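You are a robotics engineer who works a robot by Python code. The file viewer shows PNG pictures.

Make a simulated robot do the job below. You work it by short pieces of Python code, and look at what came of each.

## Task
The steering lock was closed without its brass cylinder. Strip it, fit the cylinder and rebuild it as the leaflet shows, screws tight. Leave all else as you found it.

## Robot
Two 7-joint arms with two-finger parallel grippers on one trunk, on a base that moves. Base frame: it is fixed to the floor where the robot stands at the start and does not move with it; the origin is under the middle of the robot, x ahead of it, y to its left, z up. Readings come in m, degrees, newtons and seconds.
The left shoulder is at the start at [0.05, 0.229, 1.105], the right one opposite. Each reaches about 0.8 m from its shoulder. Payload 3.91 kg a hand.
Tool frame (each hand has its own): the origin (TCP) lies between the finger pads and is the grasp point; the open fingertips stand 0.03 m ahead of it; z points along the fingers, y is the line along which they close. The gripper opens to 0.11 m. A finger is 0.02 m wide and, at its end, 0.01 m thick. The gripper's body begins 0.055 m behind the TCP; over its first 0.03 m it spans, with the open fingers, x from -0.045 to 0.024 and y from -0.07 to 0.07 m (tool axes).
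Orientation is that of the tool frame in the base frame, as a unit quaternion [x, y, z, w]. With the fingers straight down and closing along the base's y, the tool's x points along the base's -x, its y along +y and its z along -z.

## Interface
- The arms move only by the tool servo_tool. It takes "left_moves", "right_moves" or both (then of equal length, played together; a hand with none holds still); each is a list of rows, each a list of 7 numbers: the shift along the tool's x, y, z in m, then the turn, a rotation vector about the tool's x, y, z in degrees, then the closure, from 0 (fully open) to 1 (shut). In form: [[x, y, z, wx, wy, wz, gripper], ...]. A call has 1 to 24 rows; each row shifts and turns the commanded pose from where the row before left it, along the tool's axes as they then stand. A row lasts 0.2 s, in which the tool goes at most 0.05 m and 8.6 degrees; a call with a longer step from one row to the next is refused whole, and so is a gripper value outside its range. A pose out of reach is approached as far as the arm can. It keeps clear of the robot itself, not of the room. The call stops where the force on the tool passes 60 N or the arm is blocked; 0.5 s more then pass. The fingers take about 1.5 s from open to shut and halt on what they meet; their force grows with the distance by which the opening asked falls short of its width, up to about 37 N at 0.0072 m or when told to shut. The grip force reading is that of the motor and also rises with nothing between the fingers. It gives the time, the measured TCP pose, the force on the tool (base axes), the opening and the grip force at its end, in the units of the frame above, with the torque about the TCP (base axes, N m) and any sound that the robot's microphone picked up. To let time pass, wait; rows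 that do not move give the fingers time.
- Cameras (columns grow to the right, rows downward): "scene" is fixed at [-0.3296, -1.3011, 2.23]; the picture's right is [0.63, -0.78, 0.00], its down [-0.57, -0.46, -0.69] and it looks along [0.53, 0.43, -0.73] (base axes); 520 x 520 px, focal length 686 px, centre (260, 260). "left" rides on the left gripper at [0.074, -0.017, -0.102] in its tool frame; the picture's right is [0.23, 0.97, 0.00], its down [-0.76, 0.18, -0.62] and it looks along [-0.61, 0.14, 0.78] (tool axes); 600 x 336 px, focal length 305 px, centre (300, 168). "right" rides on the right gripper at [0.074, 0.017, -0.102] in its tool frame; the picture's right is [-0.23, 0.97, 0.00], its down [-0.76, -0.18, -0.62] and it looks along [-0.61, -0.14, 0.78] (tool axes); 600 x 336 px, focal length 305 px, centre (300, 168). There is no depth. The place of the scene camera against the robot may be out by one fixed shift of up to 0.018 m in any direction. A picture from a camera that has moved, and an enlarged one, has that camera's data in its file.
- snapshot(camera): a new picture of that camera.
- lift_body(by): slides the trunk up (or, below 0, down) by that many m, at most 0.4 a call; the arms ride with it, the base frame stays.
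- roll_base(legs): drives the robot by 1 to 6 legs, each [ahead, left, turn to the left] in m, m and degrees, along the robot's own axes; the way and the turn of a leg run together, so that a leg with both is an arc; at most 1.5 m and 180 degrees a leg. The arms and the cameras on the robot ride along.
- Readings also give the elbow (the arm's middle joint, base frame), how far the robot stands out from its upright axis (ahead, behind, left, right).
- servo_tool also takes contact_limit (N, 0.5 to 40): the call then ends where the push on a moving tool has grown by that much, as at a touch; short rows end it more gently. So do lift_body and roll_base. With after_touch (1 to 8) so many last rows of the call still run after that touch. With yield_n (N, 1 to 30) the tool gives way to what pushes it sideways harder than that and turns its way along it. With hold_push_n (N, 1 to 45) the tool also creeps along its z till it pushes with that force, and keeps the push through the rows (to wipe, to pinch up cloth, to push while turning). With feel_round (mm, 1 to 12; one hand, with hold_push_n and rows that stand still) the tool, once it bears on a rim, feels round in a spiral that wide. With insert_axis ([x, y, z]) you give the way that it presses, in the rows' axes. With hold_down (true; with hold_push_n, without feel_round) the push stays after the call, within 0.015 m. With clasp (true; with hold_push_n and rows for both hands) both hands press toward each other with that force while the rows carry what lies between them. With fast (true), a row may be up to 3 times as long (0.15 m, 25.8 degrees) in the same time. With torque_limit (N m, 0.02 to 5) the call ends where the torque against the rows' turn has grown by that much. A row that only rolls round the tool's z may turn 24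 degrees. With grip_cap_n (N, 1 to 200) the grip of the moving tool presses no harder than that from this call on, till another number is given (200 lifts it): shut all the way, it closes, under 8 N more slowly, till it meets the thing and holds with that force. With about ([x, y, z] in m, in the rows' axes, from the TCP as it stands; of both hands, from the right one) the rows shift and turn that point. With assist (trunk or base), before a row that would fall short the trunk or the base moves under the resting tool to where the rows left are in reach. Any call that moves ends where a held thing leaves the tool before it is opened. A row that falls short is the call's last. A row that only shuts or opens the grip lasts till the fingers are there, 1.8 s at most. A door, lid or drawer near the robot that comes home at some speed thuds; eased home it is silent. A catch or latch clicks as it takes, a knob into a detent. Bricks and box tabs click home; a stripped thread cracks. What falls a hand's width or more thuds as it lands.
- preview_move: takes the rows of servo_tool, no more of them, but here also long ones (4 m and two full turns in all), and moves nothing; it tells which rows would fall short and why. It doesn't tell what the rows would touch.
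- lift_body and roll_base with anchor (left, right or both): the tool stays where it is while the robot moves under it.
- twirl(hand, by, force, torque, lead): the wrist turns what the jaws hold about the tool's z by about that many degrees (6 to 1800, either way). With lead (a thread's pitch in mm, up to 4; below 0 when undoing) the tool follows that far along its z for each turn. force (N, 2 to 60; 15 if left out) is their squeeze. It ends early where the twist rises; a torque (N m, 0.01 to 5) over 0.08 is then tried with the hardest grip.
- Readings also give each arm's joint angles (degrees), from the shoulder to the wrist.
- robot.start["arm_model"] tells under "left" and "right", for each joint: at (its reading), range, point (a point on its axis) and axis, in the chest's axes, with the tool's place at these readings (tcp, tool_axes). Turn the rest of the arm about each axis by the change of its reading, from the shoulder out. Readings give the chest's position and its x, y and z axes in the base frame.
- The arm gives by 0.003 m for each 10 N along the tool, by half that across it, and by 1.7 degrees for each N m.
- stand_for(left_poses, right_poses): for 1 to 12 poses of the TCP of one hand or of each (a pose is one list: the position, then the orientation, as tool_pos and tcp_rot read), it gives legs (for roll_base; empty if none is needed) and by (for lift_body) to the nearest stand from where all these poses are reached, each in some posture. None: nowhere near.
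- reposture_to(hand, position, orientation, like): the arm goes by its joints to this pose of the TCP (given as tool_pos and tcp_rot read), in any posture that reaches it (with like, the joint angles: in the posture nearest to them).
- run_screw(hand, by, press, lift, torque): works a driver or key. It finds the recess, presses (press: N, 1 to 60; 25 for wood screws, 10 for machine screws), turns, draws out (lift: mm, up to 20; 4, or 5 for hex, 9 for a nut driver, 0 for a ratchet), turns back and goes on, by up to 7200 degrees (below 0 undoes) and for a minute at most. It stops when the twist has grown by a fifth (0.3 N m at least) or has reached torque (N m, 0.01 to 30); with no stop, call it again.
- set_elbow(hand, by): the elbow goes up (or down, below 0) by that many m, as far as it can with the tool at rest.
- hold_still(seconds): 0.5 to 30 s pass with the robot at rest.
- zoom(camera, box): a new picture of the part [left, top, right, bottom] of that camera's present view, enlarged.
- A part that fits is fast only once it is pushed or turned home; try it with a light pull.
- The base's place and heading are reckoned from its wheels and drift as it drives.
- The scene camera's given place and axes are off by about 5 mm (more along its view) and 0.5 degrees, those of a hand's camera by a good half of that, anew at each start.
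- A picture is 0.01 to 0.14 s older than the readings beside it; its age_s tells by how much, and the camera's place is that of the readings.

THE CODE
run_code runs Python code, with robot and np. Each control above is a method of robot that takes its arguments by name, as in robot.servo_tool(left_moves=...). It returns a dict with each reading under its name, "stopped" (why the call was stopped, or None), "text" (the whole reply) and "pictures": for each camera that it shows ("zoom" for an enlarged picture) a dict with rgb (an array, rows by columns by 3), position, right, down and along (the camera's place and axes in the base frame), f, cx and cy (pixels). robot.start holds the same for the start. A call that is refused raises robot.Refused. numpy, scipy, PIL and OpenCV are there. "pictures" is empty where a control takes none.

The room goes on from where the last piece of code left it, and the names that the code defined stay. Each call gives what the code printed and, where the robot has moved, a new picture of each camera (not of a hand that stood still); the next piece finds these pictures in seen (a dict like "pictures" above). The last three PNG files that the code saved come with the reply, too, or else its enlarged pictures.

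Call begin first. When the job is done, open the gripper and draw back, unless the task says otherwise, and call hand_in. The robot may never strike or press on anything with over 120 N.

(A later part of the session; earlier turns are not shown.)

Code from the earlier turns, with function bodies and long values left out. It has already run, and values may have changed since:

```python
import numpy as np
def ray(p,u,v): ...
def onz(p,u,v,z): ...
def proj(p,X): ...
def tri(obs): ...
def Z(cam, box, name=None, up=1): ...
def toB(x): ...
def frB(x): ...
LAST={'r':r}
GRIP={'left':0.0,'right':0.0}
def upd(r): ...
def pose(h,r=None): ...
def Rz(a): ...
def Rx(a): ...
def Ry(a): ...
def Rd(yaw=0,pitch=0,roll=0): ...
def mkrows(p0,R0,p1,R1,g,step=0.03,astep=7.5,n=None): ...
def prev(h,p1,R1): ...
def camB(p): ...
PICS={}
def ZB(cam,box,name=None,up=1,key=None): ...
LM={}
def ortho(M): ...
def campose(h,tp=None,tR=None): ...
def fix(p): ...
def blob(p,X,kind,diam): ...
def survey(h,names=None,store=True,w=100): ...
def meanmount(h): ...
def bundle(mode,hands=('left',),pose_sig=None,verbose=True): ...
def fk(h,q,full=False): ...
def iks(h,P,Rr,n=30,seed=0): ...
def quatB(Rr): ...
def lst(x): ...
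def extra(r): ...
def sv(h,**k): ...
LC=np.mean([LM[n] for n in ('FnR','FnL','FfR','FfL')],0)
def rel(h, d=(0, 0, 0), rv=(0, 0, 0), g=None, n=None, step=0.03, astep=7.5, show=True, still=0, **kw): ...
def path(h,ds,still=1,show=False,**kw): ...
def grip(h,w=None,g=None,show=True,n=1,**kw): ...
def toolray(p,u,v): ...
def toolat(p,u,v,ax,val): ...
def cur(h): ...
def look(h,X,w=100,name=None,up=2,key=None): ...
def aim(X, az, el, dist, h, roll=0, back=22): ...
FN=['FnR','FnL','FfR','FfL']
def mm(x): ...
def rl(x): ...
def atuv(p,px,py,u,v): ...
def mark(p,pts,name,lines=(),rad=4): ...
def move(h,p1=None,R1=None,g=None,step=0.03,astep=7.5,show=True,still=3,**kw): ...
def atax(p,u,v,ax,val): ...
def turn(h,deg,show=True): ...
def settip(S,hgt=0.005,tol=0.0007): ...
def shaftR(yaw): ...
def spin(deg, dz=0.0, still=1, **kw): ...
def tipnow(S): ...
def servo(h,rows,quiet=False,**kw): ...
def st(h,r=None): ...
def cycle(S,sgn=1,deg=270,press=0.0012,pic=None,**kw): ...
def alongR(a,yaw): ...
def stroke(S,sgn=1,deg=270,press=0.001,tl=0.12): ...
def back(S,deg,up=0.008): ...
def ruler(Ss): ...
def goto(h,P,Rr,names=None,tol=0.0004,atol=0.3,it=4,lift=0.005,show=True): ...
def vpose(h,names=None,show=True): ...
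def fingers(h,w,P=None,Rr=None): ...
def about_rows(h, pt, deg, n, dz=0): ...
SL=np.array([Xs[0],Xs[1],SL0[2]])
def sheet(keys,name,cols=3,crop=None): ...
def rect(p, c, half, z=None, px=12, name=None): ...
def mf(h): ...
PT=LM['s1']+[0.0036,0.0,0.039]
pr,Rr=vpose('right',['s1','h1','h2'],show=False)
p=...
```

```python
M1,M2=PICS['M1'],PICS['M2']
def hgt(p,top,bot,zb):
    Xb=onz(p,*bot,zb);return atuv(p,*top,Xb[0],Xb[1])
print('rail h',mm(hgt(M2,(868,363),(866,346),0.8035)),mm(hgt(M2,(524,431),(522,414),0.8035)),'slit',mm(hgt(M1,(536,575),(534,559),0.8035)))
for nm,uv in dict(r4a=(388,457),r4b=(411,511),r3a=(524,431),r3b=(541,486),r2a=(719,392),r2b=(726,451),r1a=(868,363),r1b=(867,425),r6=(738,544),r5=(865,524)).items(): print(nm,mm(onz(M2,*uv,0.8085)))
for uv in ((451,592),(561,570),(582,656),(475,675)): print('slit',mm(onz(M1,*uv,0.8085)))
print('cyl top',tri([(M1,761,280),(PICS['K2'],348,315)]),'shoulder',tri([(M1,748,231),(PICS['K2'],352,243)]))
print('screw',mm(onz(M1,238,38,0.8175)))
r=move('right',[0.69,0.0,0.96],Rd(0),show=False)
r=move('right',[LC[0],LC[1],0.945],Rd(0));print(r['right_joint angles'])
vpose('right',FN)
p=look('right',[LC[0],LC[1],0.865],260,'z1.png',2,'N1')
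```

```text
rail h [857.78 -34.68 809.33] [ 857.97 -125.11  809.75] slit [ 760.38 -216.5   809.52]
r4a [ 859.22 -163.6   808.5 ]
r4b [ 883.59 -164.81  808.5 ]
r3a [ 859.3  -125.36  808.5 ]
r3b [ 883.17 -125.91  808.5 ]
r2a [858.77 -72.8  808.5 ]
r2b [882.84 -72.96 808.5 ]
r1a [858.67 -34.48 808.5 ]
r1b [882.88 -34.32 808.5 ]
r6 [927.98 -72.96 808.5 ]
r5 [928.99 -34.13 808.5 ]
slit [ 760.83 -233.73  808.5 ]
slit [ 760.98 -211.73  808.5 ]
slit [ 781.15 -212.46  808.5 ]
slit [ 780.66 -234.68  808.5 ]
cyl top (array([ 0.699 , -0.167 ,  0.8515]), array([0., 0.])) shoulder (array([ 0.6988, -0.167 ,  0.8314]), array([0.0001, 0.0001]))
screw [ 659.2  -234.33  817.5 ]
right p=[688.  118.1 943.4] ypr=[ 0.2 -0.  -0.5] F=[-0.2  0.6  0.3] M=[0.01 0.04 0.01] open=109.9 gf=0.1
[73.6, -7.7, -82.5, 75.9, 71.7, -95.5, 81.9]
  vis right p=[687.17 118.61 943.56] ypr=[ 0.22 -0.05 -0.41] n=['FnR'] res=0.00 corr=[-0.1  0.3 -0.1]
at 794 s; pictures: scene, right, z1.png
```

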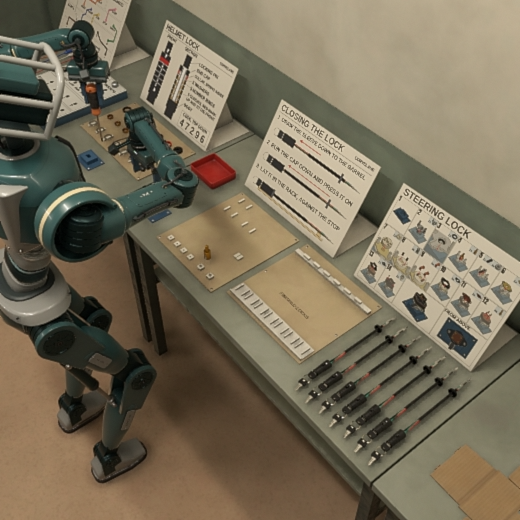

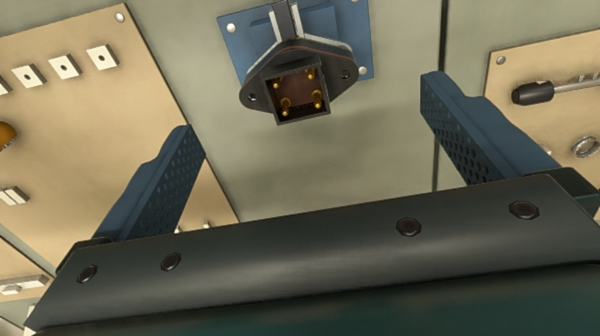

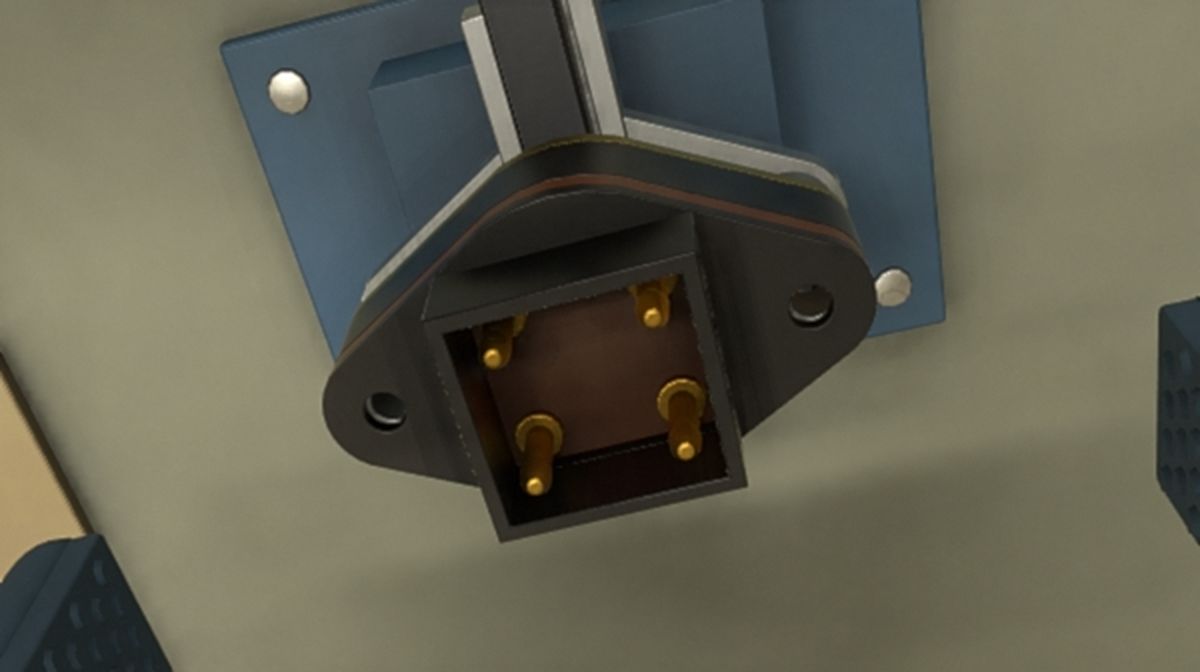

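```python
def fitpose(P2,Q2):
    # rigid 2D fit model P2 -> measured Q2; returns centre, angle(deg), residual
    P2=np.array(P2,float);Q2=np.array(Q2,float)[:,:2];pc=P2.mean(0);qc=Q2.mean(0);A_=P2-pc;B_=Q2-qc
    th=np.arctan2((A_[:,0]*B_[:,1]-A_[:,1]*B_[:,0]).sum(),(A_*B_).sum());Rm=Rz(np.degrees(th))[:2,:2]
    t=qc-Rm@pc;return t,np.degrees(th),np.abs(P2@Rm.T+t-Q2).max()*1000
N1=PICS['N1']
SHM=np.array([[-15.5,-16.6],[-15.5,16.6],[15.5,16.6],[15.5,-16.6]])/1e3
HOL=np.array([[0,-0.029],[0,0.029]])
c,th,res=fitpose(SHM,[onz(N1,*uv,0.8854) for uv in ((423,321),(695,254),(747,486),(499,543))]);print(mm(c-LC[:2]),th,res)
c2,th2,res=fitpose(HOL,[onz(N1,*uv,0.8715) for uv in ((385,411),(811,306))]);print(mm(c2-LC[:2]),th2,res)
PINM=np.array([[-9,-10],[-9,10],[9,10],[9,-10]])/1e3
print(fitpose(PINM,[onz(N1,*uv,0.8840) for uv in ((493,357),(653,318),(685,450),(535,486))]))
grip('right',0.044,show=False,grip_cap_n=200)
PG=np.r_[c,0.9045]
goto('right',PG+[0,0,0.016],Rd(th),FN)
r=rel('right',(0,0,-0.016),step=0.004,contact_limit=4,still=2)
pg,Rg=vpose('right',FN);print(mm(pg-PG))
grip('right',0,grip_cap_n=10,n=2)
pg,Rg=vpose('right',FN,show=False)
r=rel('right',(0,0,0.003),step=0.003,still=3);print(mf('right'))
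r=rel('right',(0,0,0.025),step=0.005,still=2)
vpose('right',FN)
p=look('right',[LC[0],LC[1],0.875],260,'z1.png',2,'N2')
```

```text
[ 0.43 -0.97] 1.6339863796876295 0.20332260142341685
[ 0.24 -0.89] 1.8534291938825258 0.022080322017226095
(array([0.6886, 0.1142]), np.float64(1.7879482806656257), np.float64(0.12266600945942674))
  goto err [ 0.17 -0.28  0.51] rot [-0.03 -0.02  0.08] lm=['FnR'] it=3
right p=[688.  113.1 904.7] ypr=[ 1.7 -0.  -0.1] F=[0.  0.4 0.5] M=[-0.    0.02 -0.01] open=44.5 gf=0.0
  vis right p=[688.44 114.02 904.58] ypr=[ 1.7  -0.06  0.01] n=['FnR'] res=0.01 corr=[ 0.5  0.8 -0.1]
[ 0.18 -0.23  0.08]
right p=[688.1 113.1 904.8] ypr=[ 1.7 -0.  -0.1] F=[-0.8 -0.3  0.6] M=[-0.02  0.02 -0.01] open=32.7 gf=9.6
right p=[688.4 113.8 906.4] ypr=[ 1.7 -0.  -0.1] F=[ 0.   0.4 -0.3] M=[-0.01  0.02 -0.04] open=32.7 gf=9.9
[ 0.1 -0.1  0. ]
right p=[689.7 112.5 933.1] ypr=[ 1.7 -0.  -0.1] F=[-0.3 -0.1 -0.4] M=[0.01 0.   0.01] open=32.7 gf=9.7
  vis right p=[688.72 113.7  932.45] ypr=[ 1.7   0.01 -0.02] n=['FnR'] res=0.00 corr=[ 0.1  0.6 -0.1]
at 805 s; pictures: scene, right, z1.png
```

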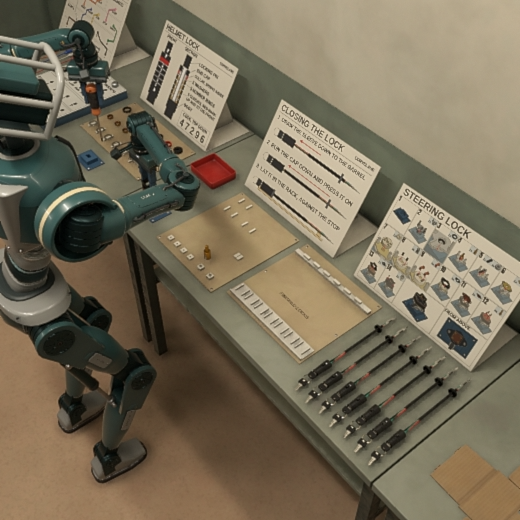

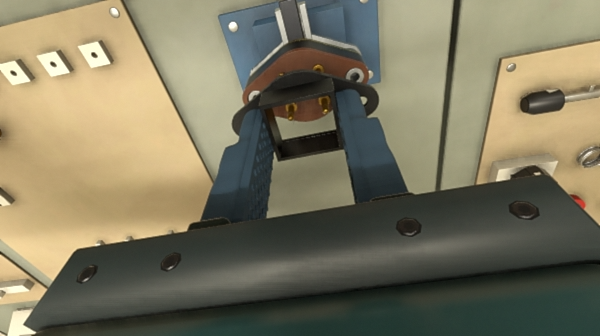

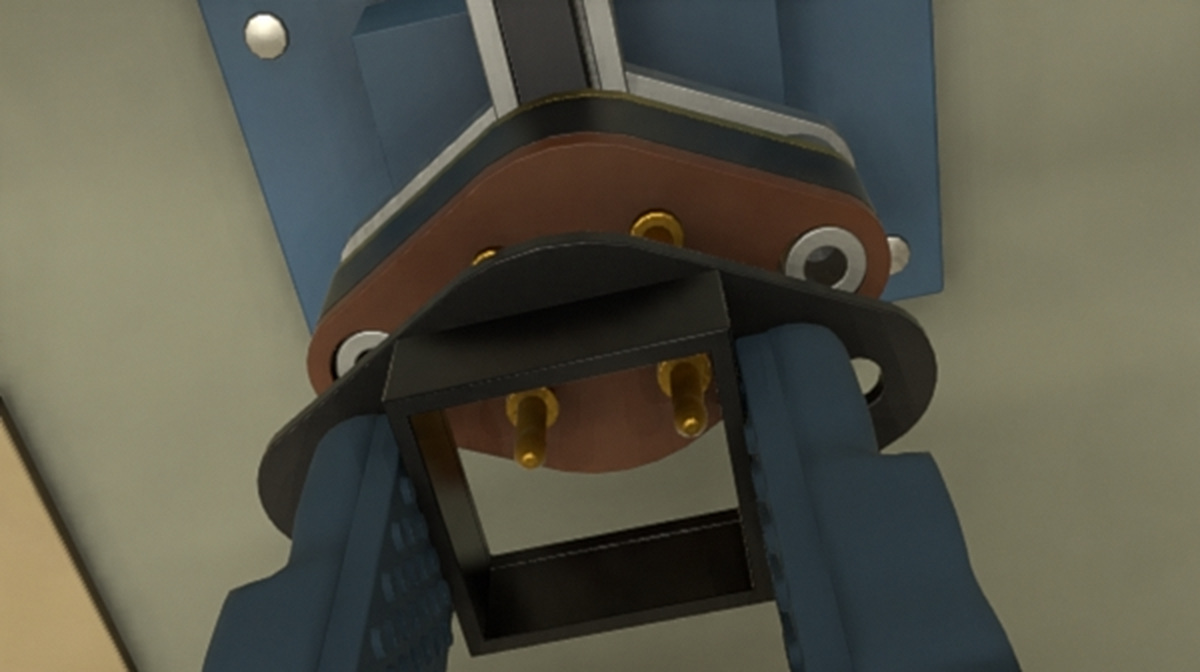

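```python
def carry(P,Rr,h='right',zs=0.95,step=0.025):
    p0,R0=pose(h)
    if p0[2]<zs-0.004: rel(h,(0,0,zs-p0[2]),step=0.015,show=False)
    move(h,[P[0],P[1],zs],Rr,step=step,astep=5,show=False)
    return move(h,P,Rr,step=0.015)
def setdown(maxd=0.010,lim=2.5,h='right'):
    r=rel(h,(0,0,-maxd),step=0.001,contact_limit=lim,quiet=True,show=False)
    hit=bool(r['stopped']);servo(h,[[0,0,0,0,0,0,GRIP[h]]]*3);print('touch' if hit else 'no touch',st(h),mf(h));return hit
PLACE={}
carry([0.80,-0.135,0.8393+0.005],Rd(0))
setdown();PLACE['shroud']=pose('right')
grip('right',0.044,n=2)
r=rel('right',(0,0,0.03),step=0.008,show=False,still=1)
p=look('right',[0.80,-0.135,0.81],260,'z2.png',1)
GRIP['right']=1-0.088/0.11
carry([LC[0],LC[1],0.935],Rd(1.7))
vpose('right',FN)
p=look('right',[LC[0],LC[1],0.868],220,'z1.png',2,'N3')
```

```text
right p=[ 800. -133.  843.] ypr=[0.4 0.  0.2] F=[ 0.3  0.4 -0.2] M=[-0.03 -0.02 -0.01] open=32.7 gf=10.2
touch right p=[ 801.9 -133.4  839.3] ypr=[0.4 0.  0.2] F=[ 1.1 -0.1 -0.6] M=[-0.01  0.04 -0.03] open=32.7 gf=9.9 [ 0.3 -0.2  0.3]
right p=[ 802.  -133.5  839.3] ypr=[0.4 0.  0.2] F=[-0.6 -0.2 -0.8] M=[ 0.03 -0.01 -0.02] open=44.1 gf=0.0
right p=[687.5 116.  935.5] ypr=[ 1.7 -0.5 -0.1] F=[-0.2  0.7 -0.3] M=[-0.01  0.03  0.01] open=87.9 gf=0.1
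  vis right p=[687.48 115.34 935.4 ] ypr=[ 1.71 -0.42 -0.15] n=['FnR'] res=0.00 corr=[ 0.2 -0.5  0.2]
at 821 s; pictures: scene, right, z2.png, z1.png
```

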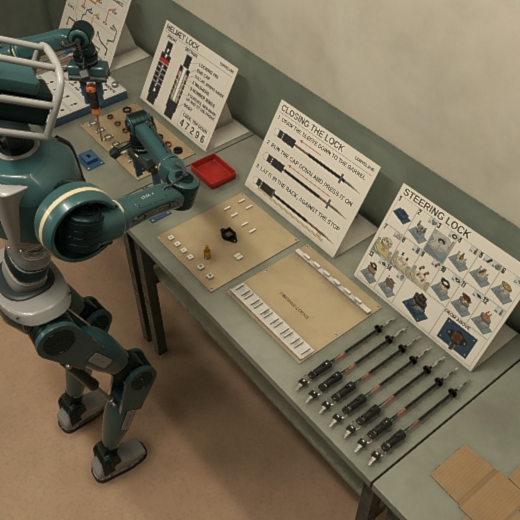

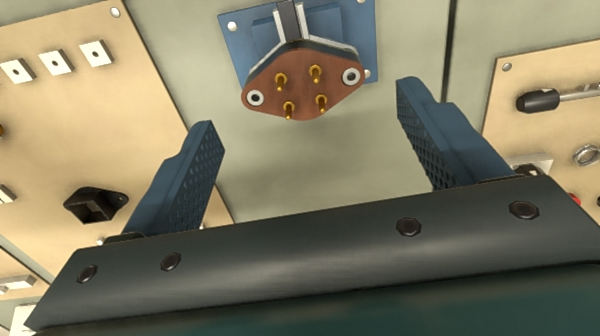

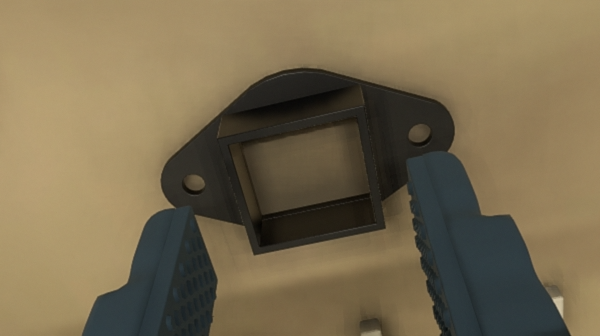

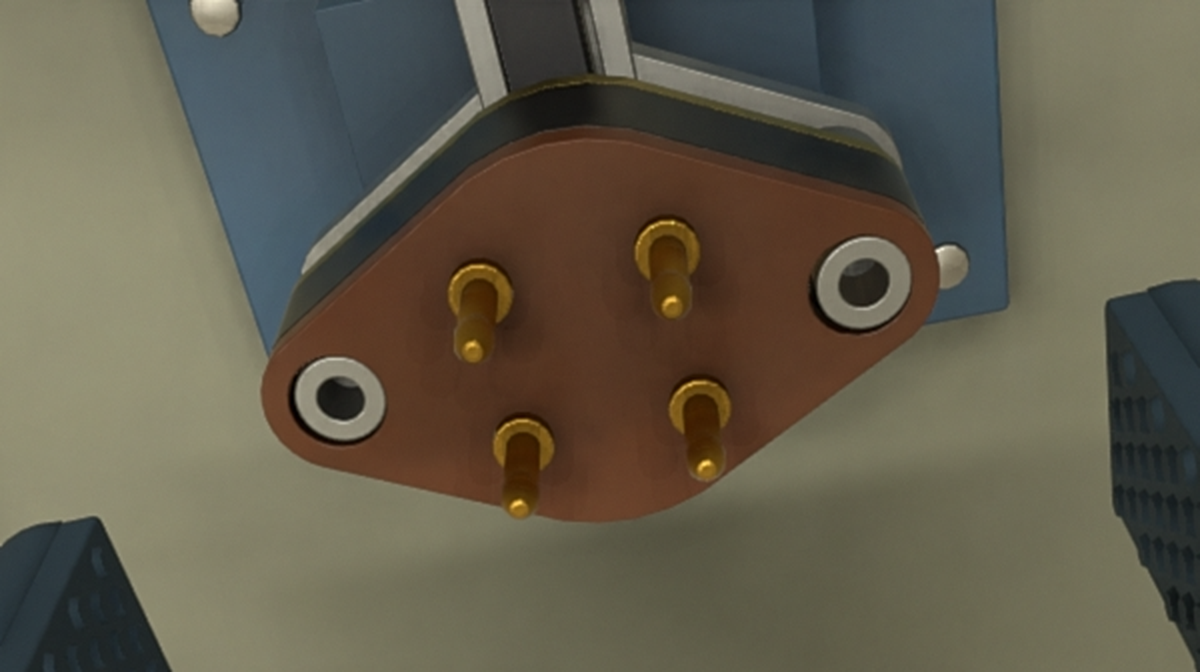

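```python
N3=PICS['N3']
cH,thH,res=fitpose(HOL,[onz(N3,*uv,0.8687) for uv in ((340,398),(863,282))]);print('posts',mm(cH-LC[:2]),thH,res)
c,th,res=fitpose(PINM,[onz(N3,*uv,0.8840) for uv in ((472,350),(672,306),(707,467),(519,508))]);print('pins',mm(c-LC[:2]),th,res)
print('post dia',mm(np.linalg.norm(onz(N3,296,398,0.8687)-onz(N3,385,398,0.8687))),'bore',mm(np.linalg.norm(onz(N3,316,398,0.8687)-onz(N3,365,398,0.8687))))
PG=np.r_[cH+[0.0002,-0.0002],0.887]
grip('right',0.084,show=False)
goto('right',PG+[0,0,0.016],Rd(1.7),FN)
r=rel('right',(0,0,-0.016),step=0.004,contact_limit=4,still=2)
pg,Rg=vpose('right',FN);print(mm(pg-PG))
grip('right',0,grip_cap_n=12,n=2)
pg,Rg=vpose('right',FN,show=False);GR={'spacer':(pg,Rg)}
p=look('right',[LC[0],LC[1],0.86],300,'z2.png',1,'N4')
r=rel('right',(0,0,0.005),step=0.005,still=3);print(mf('right'))
vpose('right',FN)
p=look('right',[LC[0],LC[1],0.86],300,'z1.png',1,'N5')
```

```text
posts [ 0.14 -0.66] 1.9049228746842588 0.02442822913004128
pins [ 0.65 -1.15] 2.1220054934312027 0.07952951782663753
post dia 9.84 bore 5.42
  goto err [ 0.12 -0.72  0.37] rot [0.01 0.   0.04] lm=['FnR', 'FnL'] it=3
right p=[687.7 112.3 887.4] ypr=[1.6 0.  0. ] F=[-0.   0.1 -0.4] M=[0.   0.03 0.02] open=84.8 gf=0.1
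  vis right p=[687.99 114.1  887.3 ] ypr=[ 1.71 -0.   -0.04] n=['FnR', 'FnL'] res=0.01 corr=[-0.2  1.2 -0.1]
[-0.19 -0.25  0.3 ]
right p=[687.7 112.4 887.1] ypr=[1.6 0.  0. ] F=[0.6 0.6 0.3] M=[-0.02  0.02  0.01] open=74.7 gf=10.4
right p=[689.3 113.3 892. ] ypr=[1.6 0.  0. ] F=[ 0.1  0.9 -1.3] M=[0.04 0.02 0.01] open=74.7 gf=10.4
[-0.2  0.2 -0.5]
  vis right p=[688.06 114.41 891.49] ypr=[1.71 0.04 0.01] n=['FnR', 'FnL'] res=0.01 corr=[-0.2  0.5 -0.2]
at 832 s; pictures: scene, right, z2.png, z1.png
```

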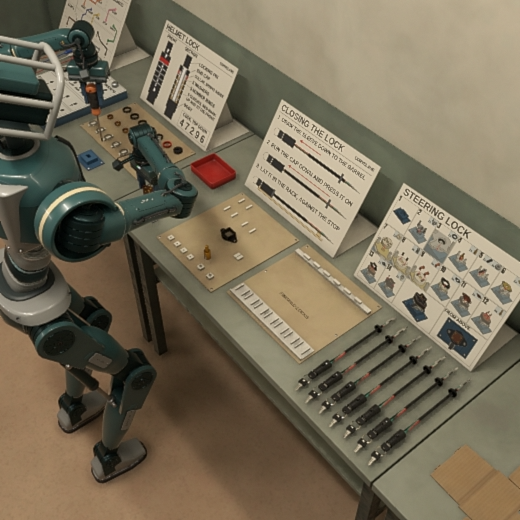

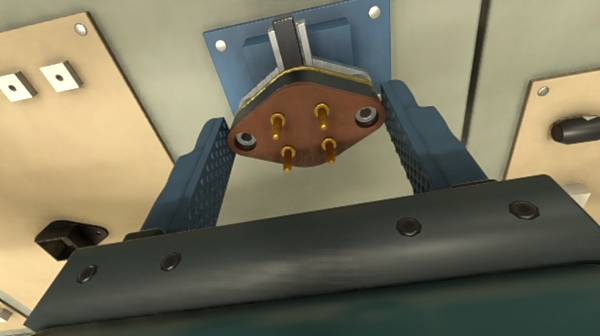

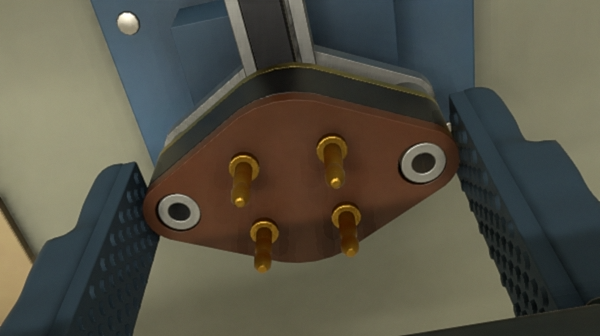

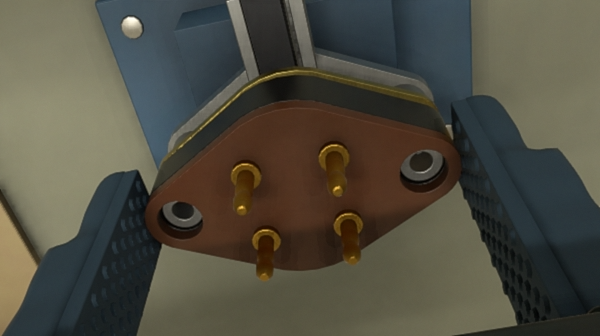

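```python
def loz(c,th,z,n=12):
    R1,R2,d=0.0218,0.0083,0.029;a0=np.arcsin((R1-R2)/d);pts=[]
    for t in np.linspace(-a0,a0,n): pts.append([R1*np.cos(t),R1*np.sin(t)])
    for t in np.linspace(a0,np.pi-a0,n): pts.append([R2*np.cos(t),d+R2*np.sin(t)])
    pts=np.array(pts);pts=np.vstack([pts,-pts,pts[:1]])
    return np.c_[pts@Rz(th)[:2,:2].T+c,np.full(len(pts),z)]
def circ(c,r,z,n=40):
    t=np.linspace(0,2*np.pi,n+1);return np.c_[c[0]+r*np.cos(t),c[1]+r*np.sin(t),np.full(n+1,z)]
p=look('right',[LC[0]-0.02,LC[1],0.85],120,'z1.png',2,'N6')
mark(p,[],'z1.png',[loz(cH,thH,0.8473)[20:30],loz(cH,thH,0.8503)[20:30],loz(cH,thH,0.8545)[20:30]])
```

```text
at 832 s; pictures: z1.png
```

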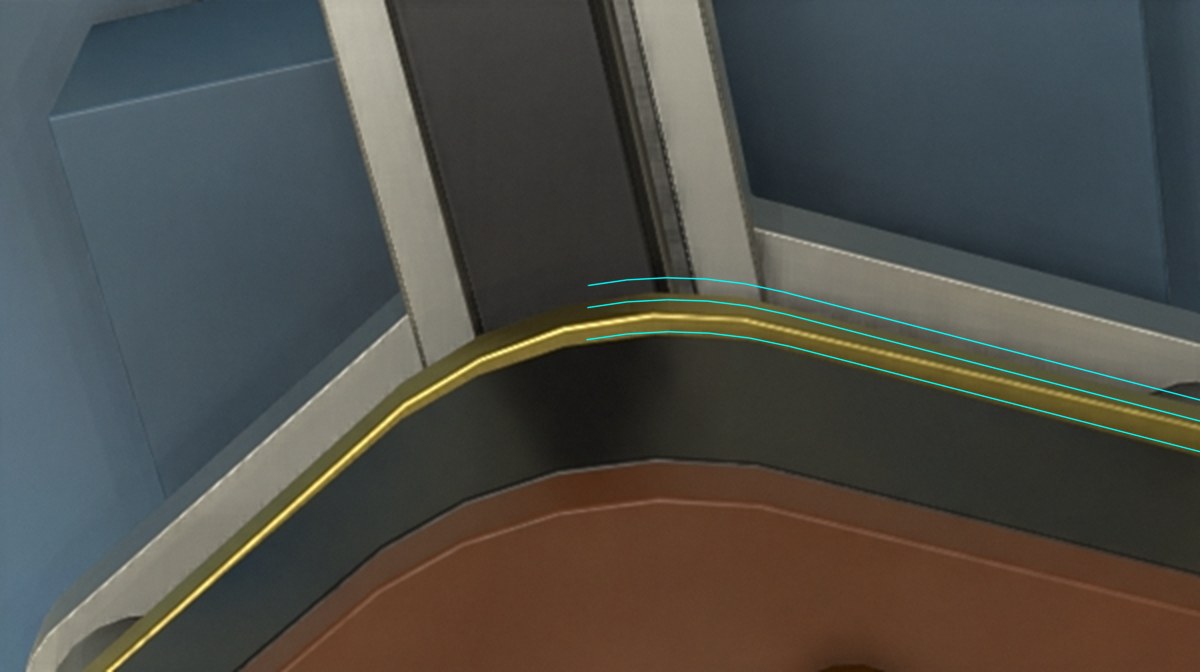

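```python
r=rel('right',(0,0,0.008),step=0.004,still=3);print(mf('right'))
vpose('right',FN)
p=look('right',[LC[0],LC[1],0.86],300,'z1.png',1,'N5')
if mf('right')[2]>-1.0:
    r=rel('right',(0,0,0.030),step=0.005,still=3);print(mf('right'))
    vpose('right',FN)
    p=look('right',[LC[0],LC[1],0.875],300,'z2.png',2,'N7')
```

```text
right p=[687.1 114.1 900. ] ypr=[1.6 0.  0. ] F=[ 0.2 -0.2  0.4] M=[ 0.01 -0.01  0.03] open=74.7 gf=10.3
[-0.2 -0.2 -0.4]
  vis right p=[688.12 114.41 900.12] ypr=[ 1.75 -0.02  0.01] n=['FnR', 'FnL'] res=0.01 corr=[0.8 0.2 0.3]
right p=[688.  113.7 929.6] ypr=[1.6 0.  0. ] F=[ 0.9 -0.   0.5] M=[ 0.   -0.01  0.02] open=74.7 gf=10.2
[-0.3  0.1 -0.5]
  vis right p=[688.38 114.31 930.01] ypr=[ 1.73 -0.04 -0.02] n=['FnR', 'FfL'] res=0.02 corr=[0.9 0.3 0.1]
at 835 s; pictures: scene, right, z1.png, z2.png
```

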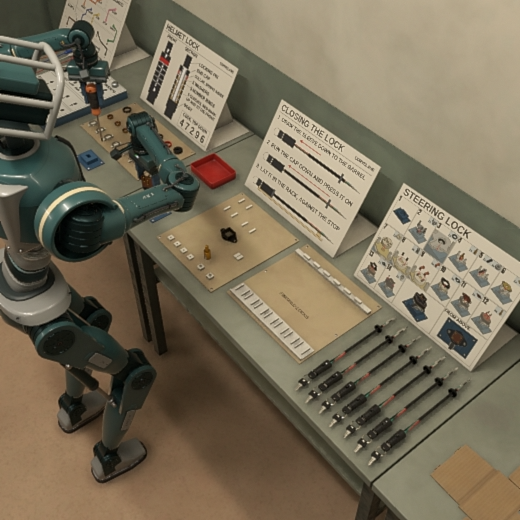

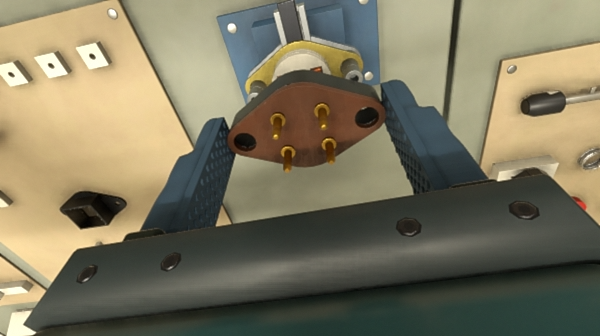

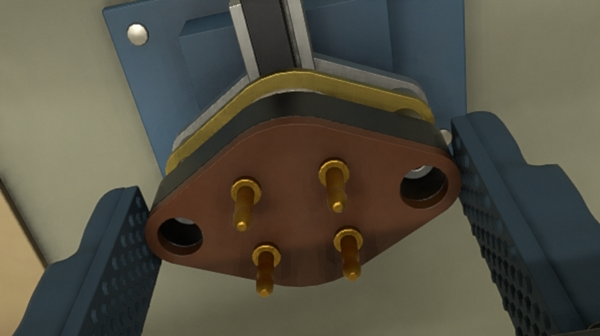

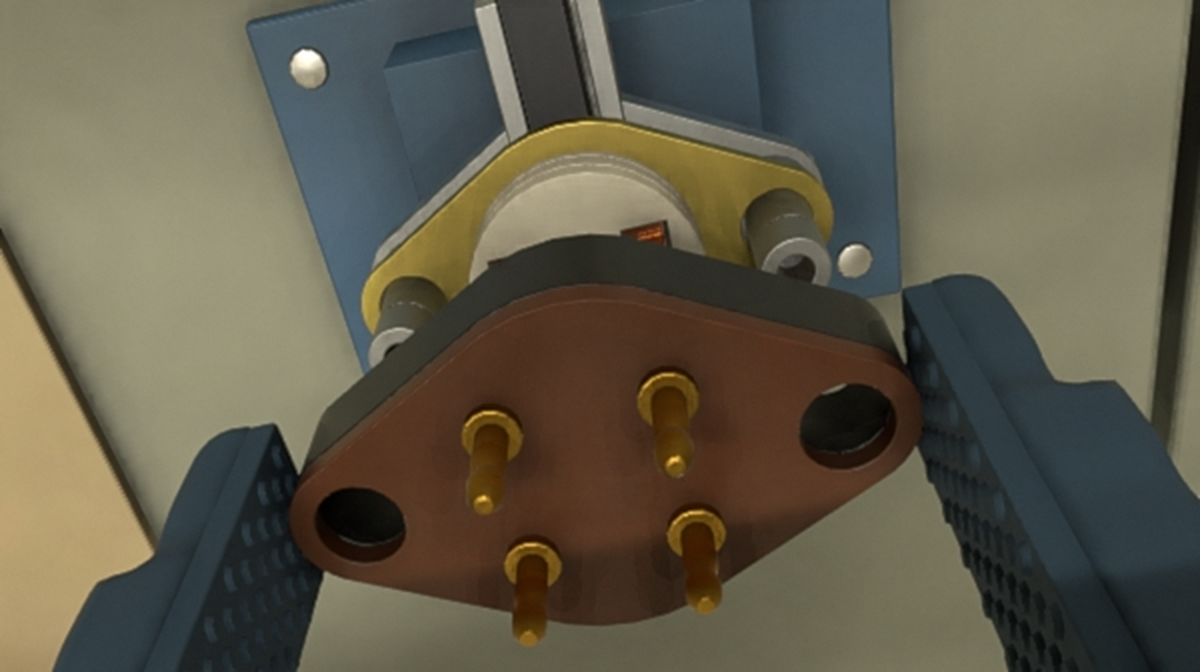

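```python
carry([0.755,-0.06,0.8404+0.005],Rd(0),step=0.02)
setdown();PLACE['spacer']=pose('right')
grip('right',0.084,n=2)
r=rel('right',(0,0,0.03),step=0.008,show=False,still=1)
p=look('right',[0.755,-0.06,0.82],260,'z2.png',1)
GRIP['right']=0.0
carry([LC[0]+0.025,LC[1],0.94],Rd(0,18))
vpose('right',FN)
p=look('right',[LC[0],LC[1],0.86],200,'z1.png',2,'O1')
```

```text
right p=[754.7 -61.  843.9] ypr=[0.2 0.  0.1] F=[-0.2 -0.2  0.1] M=[-0.01 -0.04 -0.02] open=74.7 gf=10.2
touch right p=[753.5 -61.5 842.5] ypr=[0.2 0.  0.1] F=[0.2 0.4 0.3] M=[-0.01  0.01  0.03] open=74.7 gf=10.6 [0.3 0.  0.2]
right p=[753.6 -61.5 842.5] ypr=[0.2 0.  0.1] F=[ 0.5 -0.7  0.5] M=[0.02 0.01 0.06] open=84.5 gf=0.1
right p=[713.2 116.3 940.1] ypr=[-0.3 17.9 -0.2] F=[ 0.4 -0.  -0.5] M=[0.01 0.   0.03] open=110.1 gf=0.0
  vis right p=[714.21 116.15 940.36] ypr=[-0.34 17.87 -0.19] n=['FnL', 'FfR', 'FfL'] res=0.06 corr=[1.4 0.1 0.4]
at 850 s; pictures: scene, right, z2.png, z1.png
```

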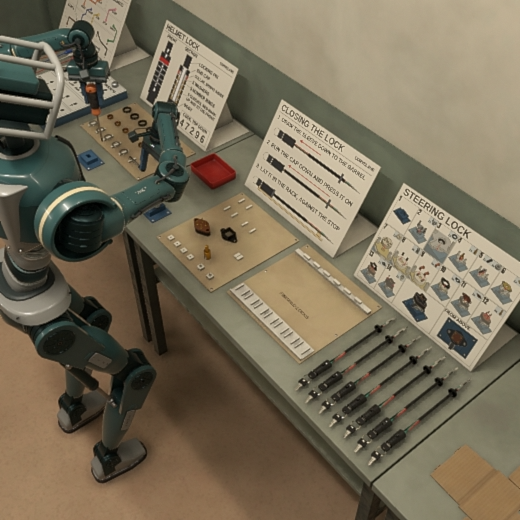

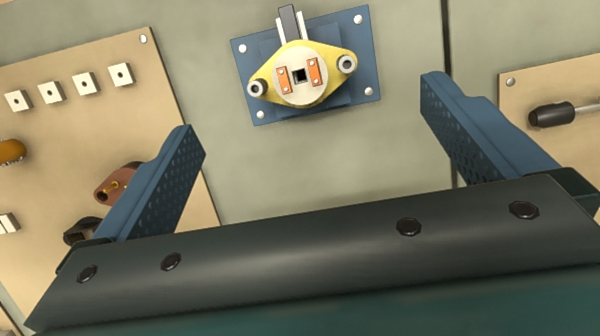

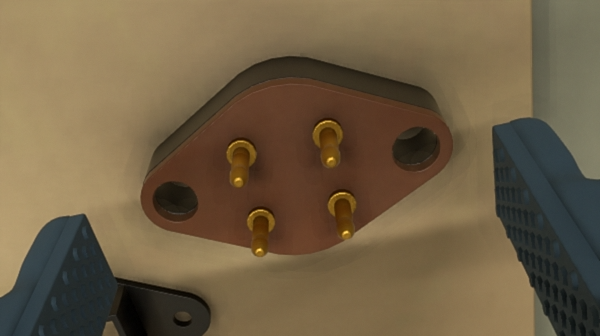

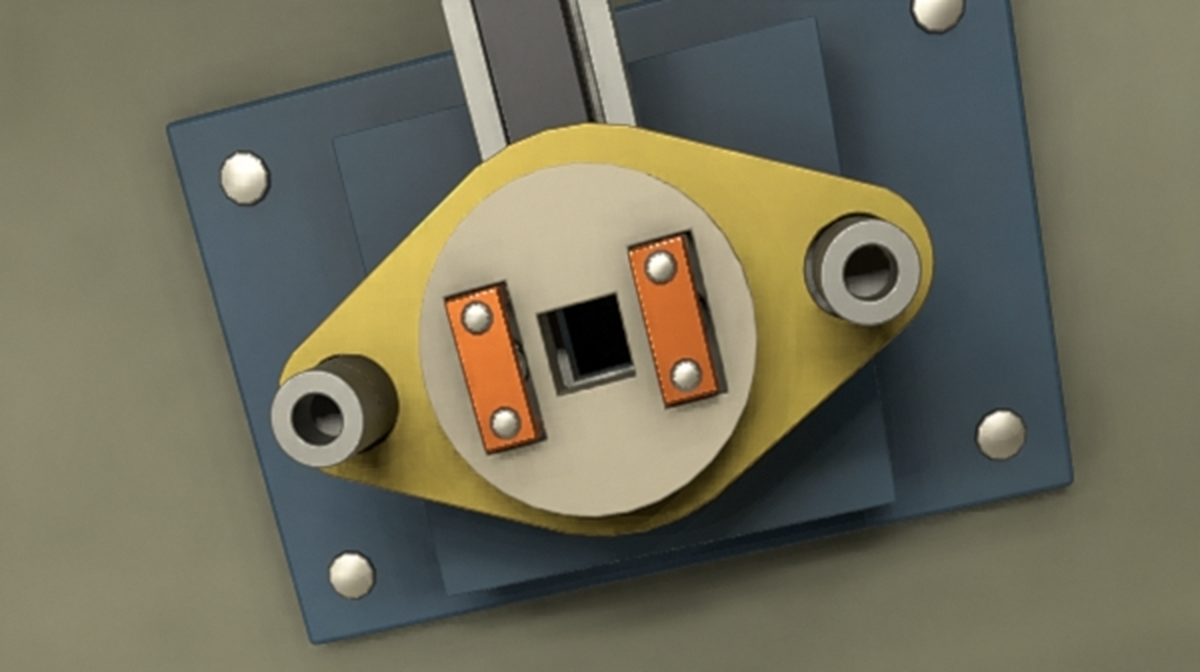

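```python
GRIP['right']=1-0.046/0.11
r=move('right',[LC[0],LC[1]-0.02,0.925],Rd(90,-8))
vpose('right',FN)
p=look('right',[LC[0],LC[1],0.858],180,'z1.png',2,'O2')
```

```text
right p=[687.7  94.8 925.1] ypr=[90.3 -8.2 -0. ] F=[ 0.9  0.3 -0.4] M=[-0.03 -0.03  0.02] open=58.9 gf=0.1
  vis right p=[687.62  95.13 925.23] ypr=[90.41 -8.28  0.05] n=['FnL'] res=0.00 corr=[0.1 0.  0. ]
at 854 s; pictures: scene, right, z1.png
```

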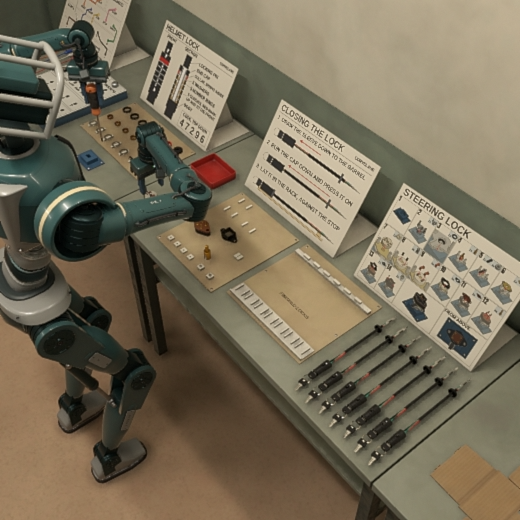

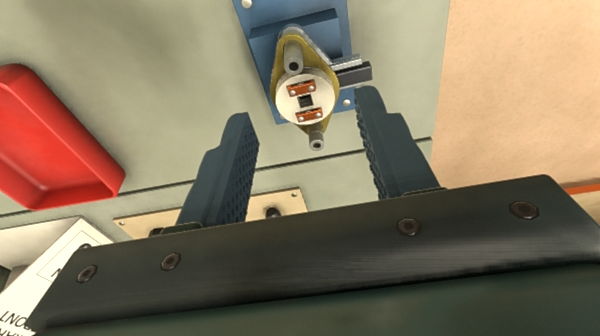

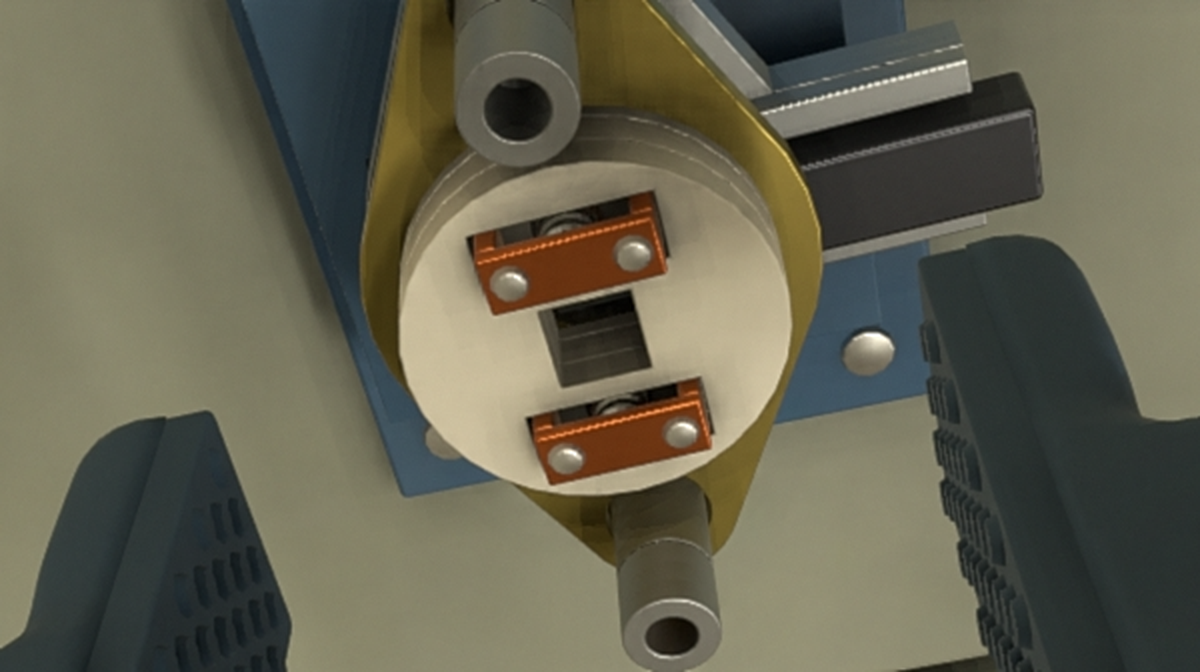

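```python
O1,O2=PICS['O1'],PICS['O2']
Q=[]
for a_,b_ in (((537,314),(632,289)),((618,292),(652,366)),((635,373),(560,386)),((556,394),(538,311))):
    X,res=tri([(O1,*a_),(O2,*b_)]);Q.append(X);print(rl(X),res*1000)
SQ=np.array([[-1,-1],[-1,1],[1,1],[1,-1]])*0.0043
cR,thR,res=fitpose(SQ,Q);zR=np.mean(Q,0)[2];print(mm(cR-LC[:2]),thR,res,zR)
for a_,b_ in (((477,317),(633,254)),((661,267),(682,433)),((686,376),(566,459)),((505,424),(509,284))):
    X,res=tri([(O1,*a_),(O2,*b_)]);print('rivet',rl(X),res*1000)
PP=[]
for a_,b_ in (((317,419),(518,109)),((870,272),(671,635))):
    X,res=tri([(O1,*a_),(O2,*b_)]);PP.append(X);print('post',rl(X),res*1000)
print('dia',mm(np.linalg.norm(onz(O1,419,330,zR)-onz(O1,756,335,zR))))
grip('right',0.046,show=False,n=2)
PG=np.r_[cR,0.883]
goto('right',PG+[0,0,0.02],Rd(90+thR),FN)
pr,Rr=cur('right')
p=look('right',np.r_[cR,zR],200,'z1.png',1,'O3');mark(p,[np.r_[cR,zR]],'z1.png',fingers('right',0.046,np.r_[pr[:2],0.883],Rr))
```

```text
[ -3.83  -5.74 859.9 ] [0.1 0.1]
[ -4.08   3.07 859.5 ] [0.1 0.1]
[  4.51   3.08 859.68] [0.1 0.1]
[  4.71  -5.61 860.07] [0. 0.]
[ 0.33 -1.3 ] 0.9605575039934209 0.14142634150771105 0.8597886835250628
rivet [ -4.93 -11.52 863.6 ] [0. 0.]
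rivet [ -5.67   8.16 863.66] [0.1 0.1]
rivet [  5.45   8.49 863.66] [0.1 0.1]
rivet [  6.19 -11.21 863.68] [0. 0.]
post [  1.11 -29.58 868.7 ] [0. 0.]
post [ -0.72  28.46 868.51] [0. 0.]
dia 35.75
  goto err [-0.32  0.12  0.02] rot [ 0.01 -0.05 -0.1 ] lm=[] it=2
at 858 s; pictures: scene, right, z1.png
```

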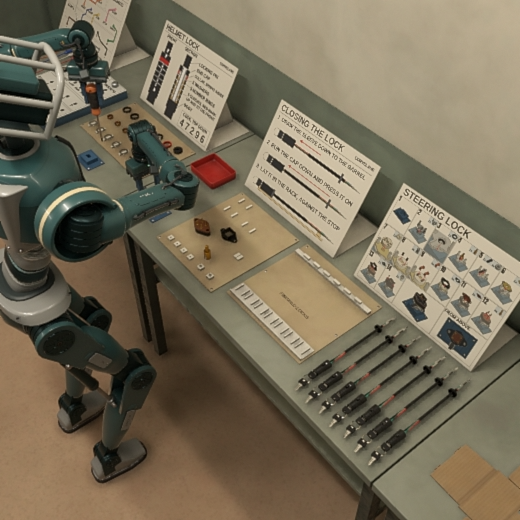

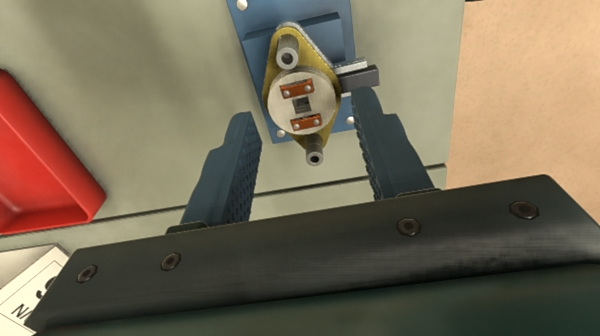

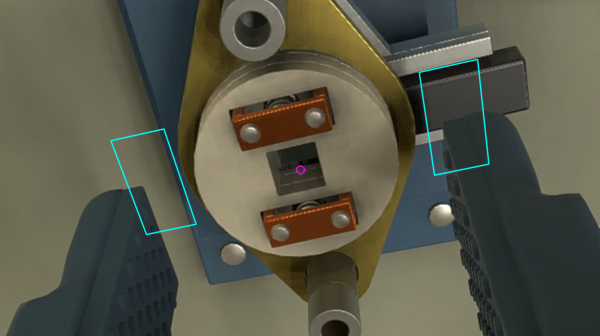

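```python
r=rel('right',(0.0008,0,-0.020),step=0.004,contact_limit=4,still=2)
p=look('right',np.r_[cR,zR],200,None,1,'O3')
grip('right',0,grip_cap_n=10,n=2)
GR['rotor']=pose('right')
p=look('right',np.r_[cR,zR],200,'z1.png',1,'O4')
r=rel('right',(0,0,0.03),step=0.004,still=3);print(mf('right'))
pr,Rr=pose('right')
p=look('right',pr+[0,0,-0.03],200,'z2.png',1,'O5')
```

```text
right p=[688.1 113.9 883.8] ypr=[90.9  0.   0. ] F=[ 0.3 -0.   0. ] M=[ 0.01 -0.03  0.02] open=46.3 gf=0.1
right p=[688.3 113.9 883.7] ypr=[90.9  0.   0. ] F=[-0.6  0.3  0.8] M=[-0.02  0.03  0.  ] open=35.5 gf=10.6
right p=[688.2 114.9 914. ] ypr=[90.9  0.   0. ] F=[ 0.9 -0.2 -0.8] M=[ 0.03 -0.01  0.01] open=35.5 gf=10.5
[-0.2 -0.2  0.2]
at 864 s; pictures: scene, right, z1.png, z2.png
```

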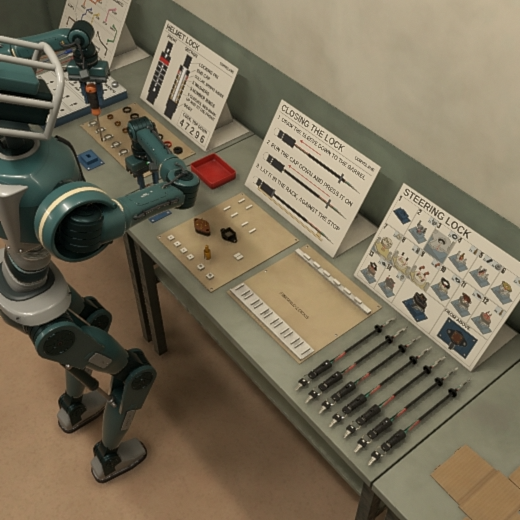

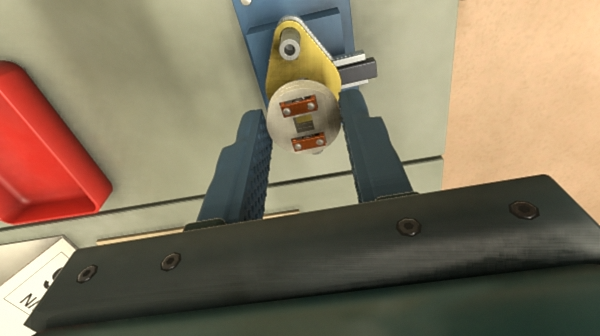

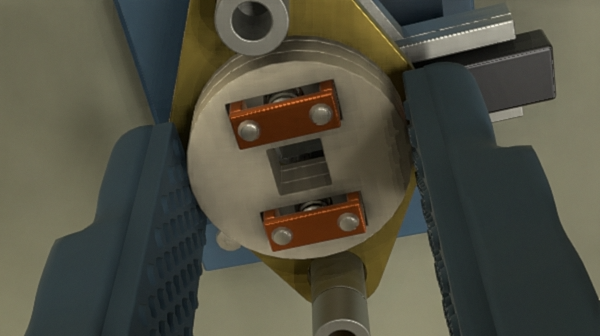

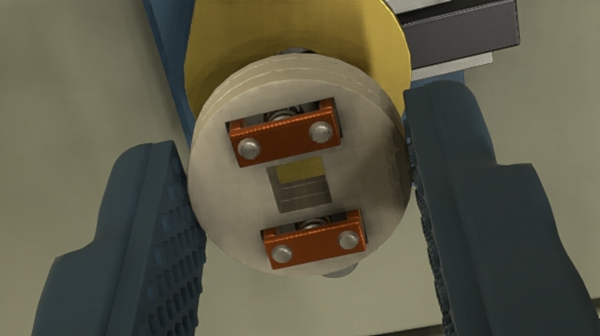

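```python
def setdown(maxd=0.010,lim=2.5,h='right',fmin=1.0):
    z0=pose(h)[0][2];hit=False
    for k in range(4):
        left=maxd-(z0-pose(h)[0][2])
        if left<0.0004: break
        r=rel(h,(0,0,-left),step=0.001,contact_limit=lim,quiet=True,show=False)
        if not r['stopped']: break
        rel(h,(0,0,-0.0007),still=4,show=False)
        if mf(h)[2]>fmin: hit=True;break
    if not hit: servo(h,[[0,0,0,0,0,0,GRIP[h]]]*3)
    print('touch' if hit else 'no touch',st(h),mf(h));return hit
carry([0.705,-0.115,0.8367+0.005],Rd(90),step=0.02)
setdown();PLACE['rotor']=pose('right')
grip('right',0.044,n=2)
r=rel('right',(0,0,0.03),step=0.008,show=False,still=1)
p=look('right',[0.705,-0.115,0.81],260,'z2.png',1)
GRIP['right']=1-0.086/0.11
carry([LC[0],LC[1],0.905],Rd(1.8))
vpose('right',FN)
p=look('right',[LC[0],LC[1],0.853],240,'z1.png',2,'Y1')
```

```text
right p=[ 705.2 -115.9  841.5] ypr=[90.  0.  0.] F=[0.  0.4 0.3] M=[-0.03 -0.01  0.  ] open=35.5 gf=10.4
touch right p=[ 706.2 -114.3  837.6] ypr=[90.  -0.1 -0.1] F=[ 0.1 -0.6  2.6] M=[-0.03 -0.02  0.  ] open=35.5 gf=10.6 [-0.1 -0.2  2.5]
right p=[ 707.6 -115.1  837.8] ypr=[89.4 -0.  -0.3] F=[-0.   0.6  0.1] M=[0.01 0.02 0.02] open=43.6 gf=0.1
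right p=[687.8 116.1 905.3] ypr=[1.6 0.1 0.1] F=[-0.   0.5  0. ] M=[ 0.01  0.01 -0.01] open=86.4 gf=0.0
  vis right p=[687.71 116.82 904.32] ypr=[1.7  0.07 0.1 ] n=['FnR', 'FnL', 'FfL'] res=0.03 corr=[ 0.4  0.2 -0.4]
at 883 s; pictures: scene, right, z2.png, z1.png
```

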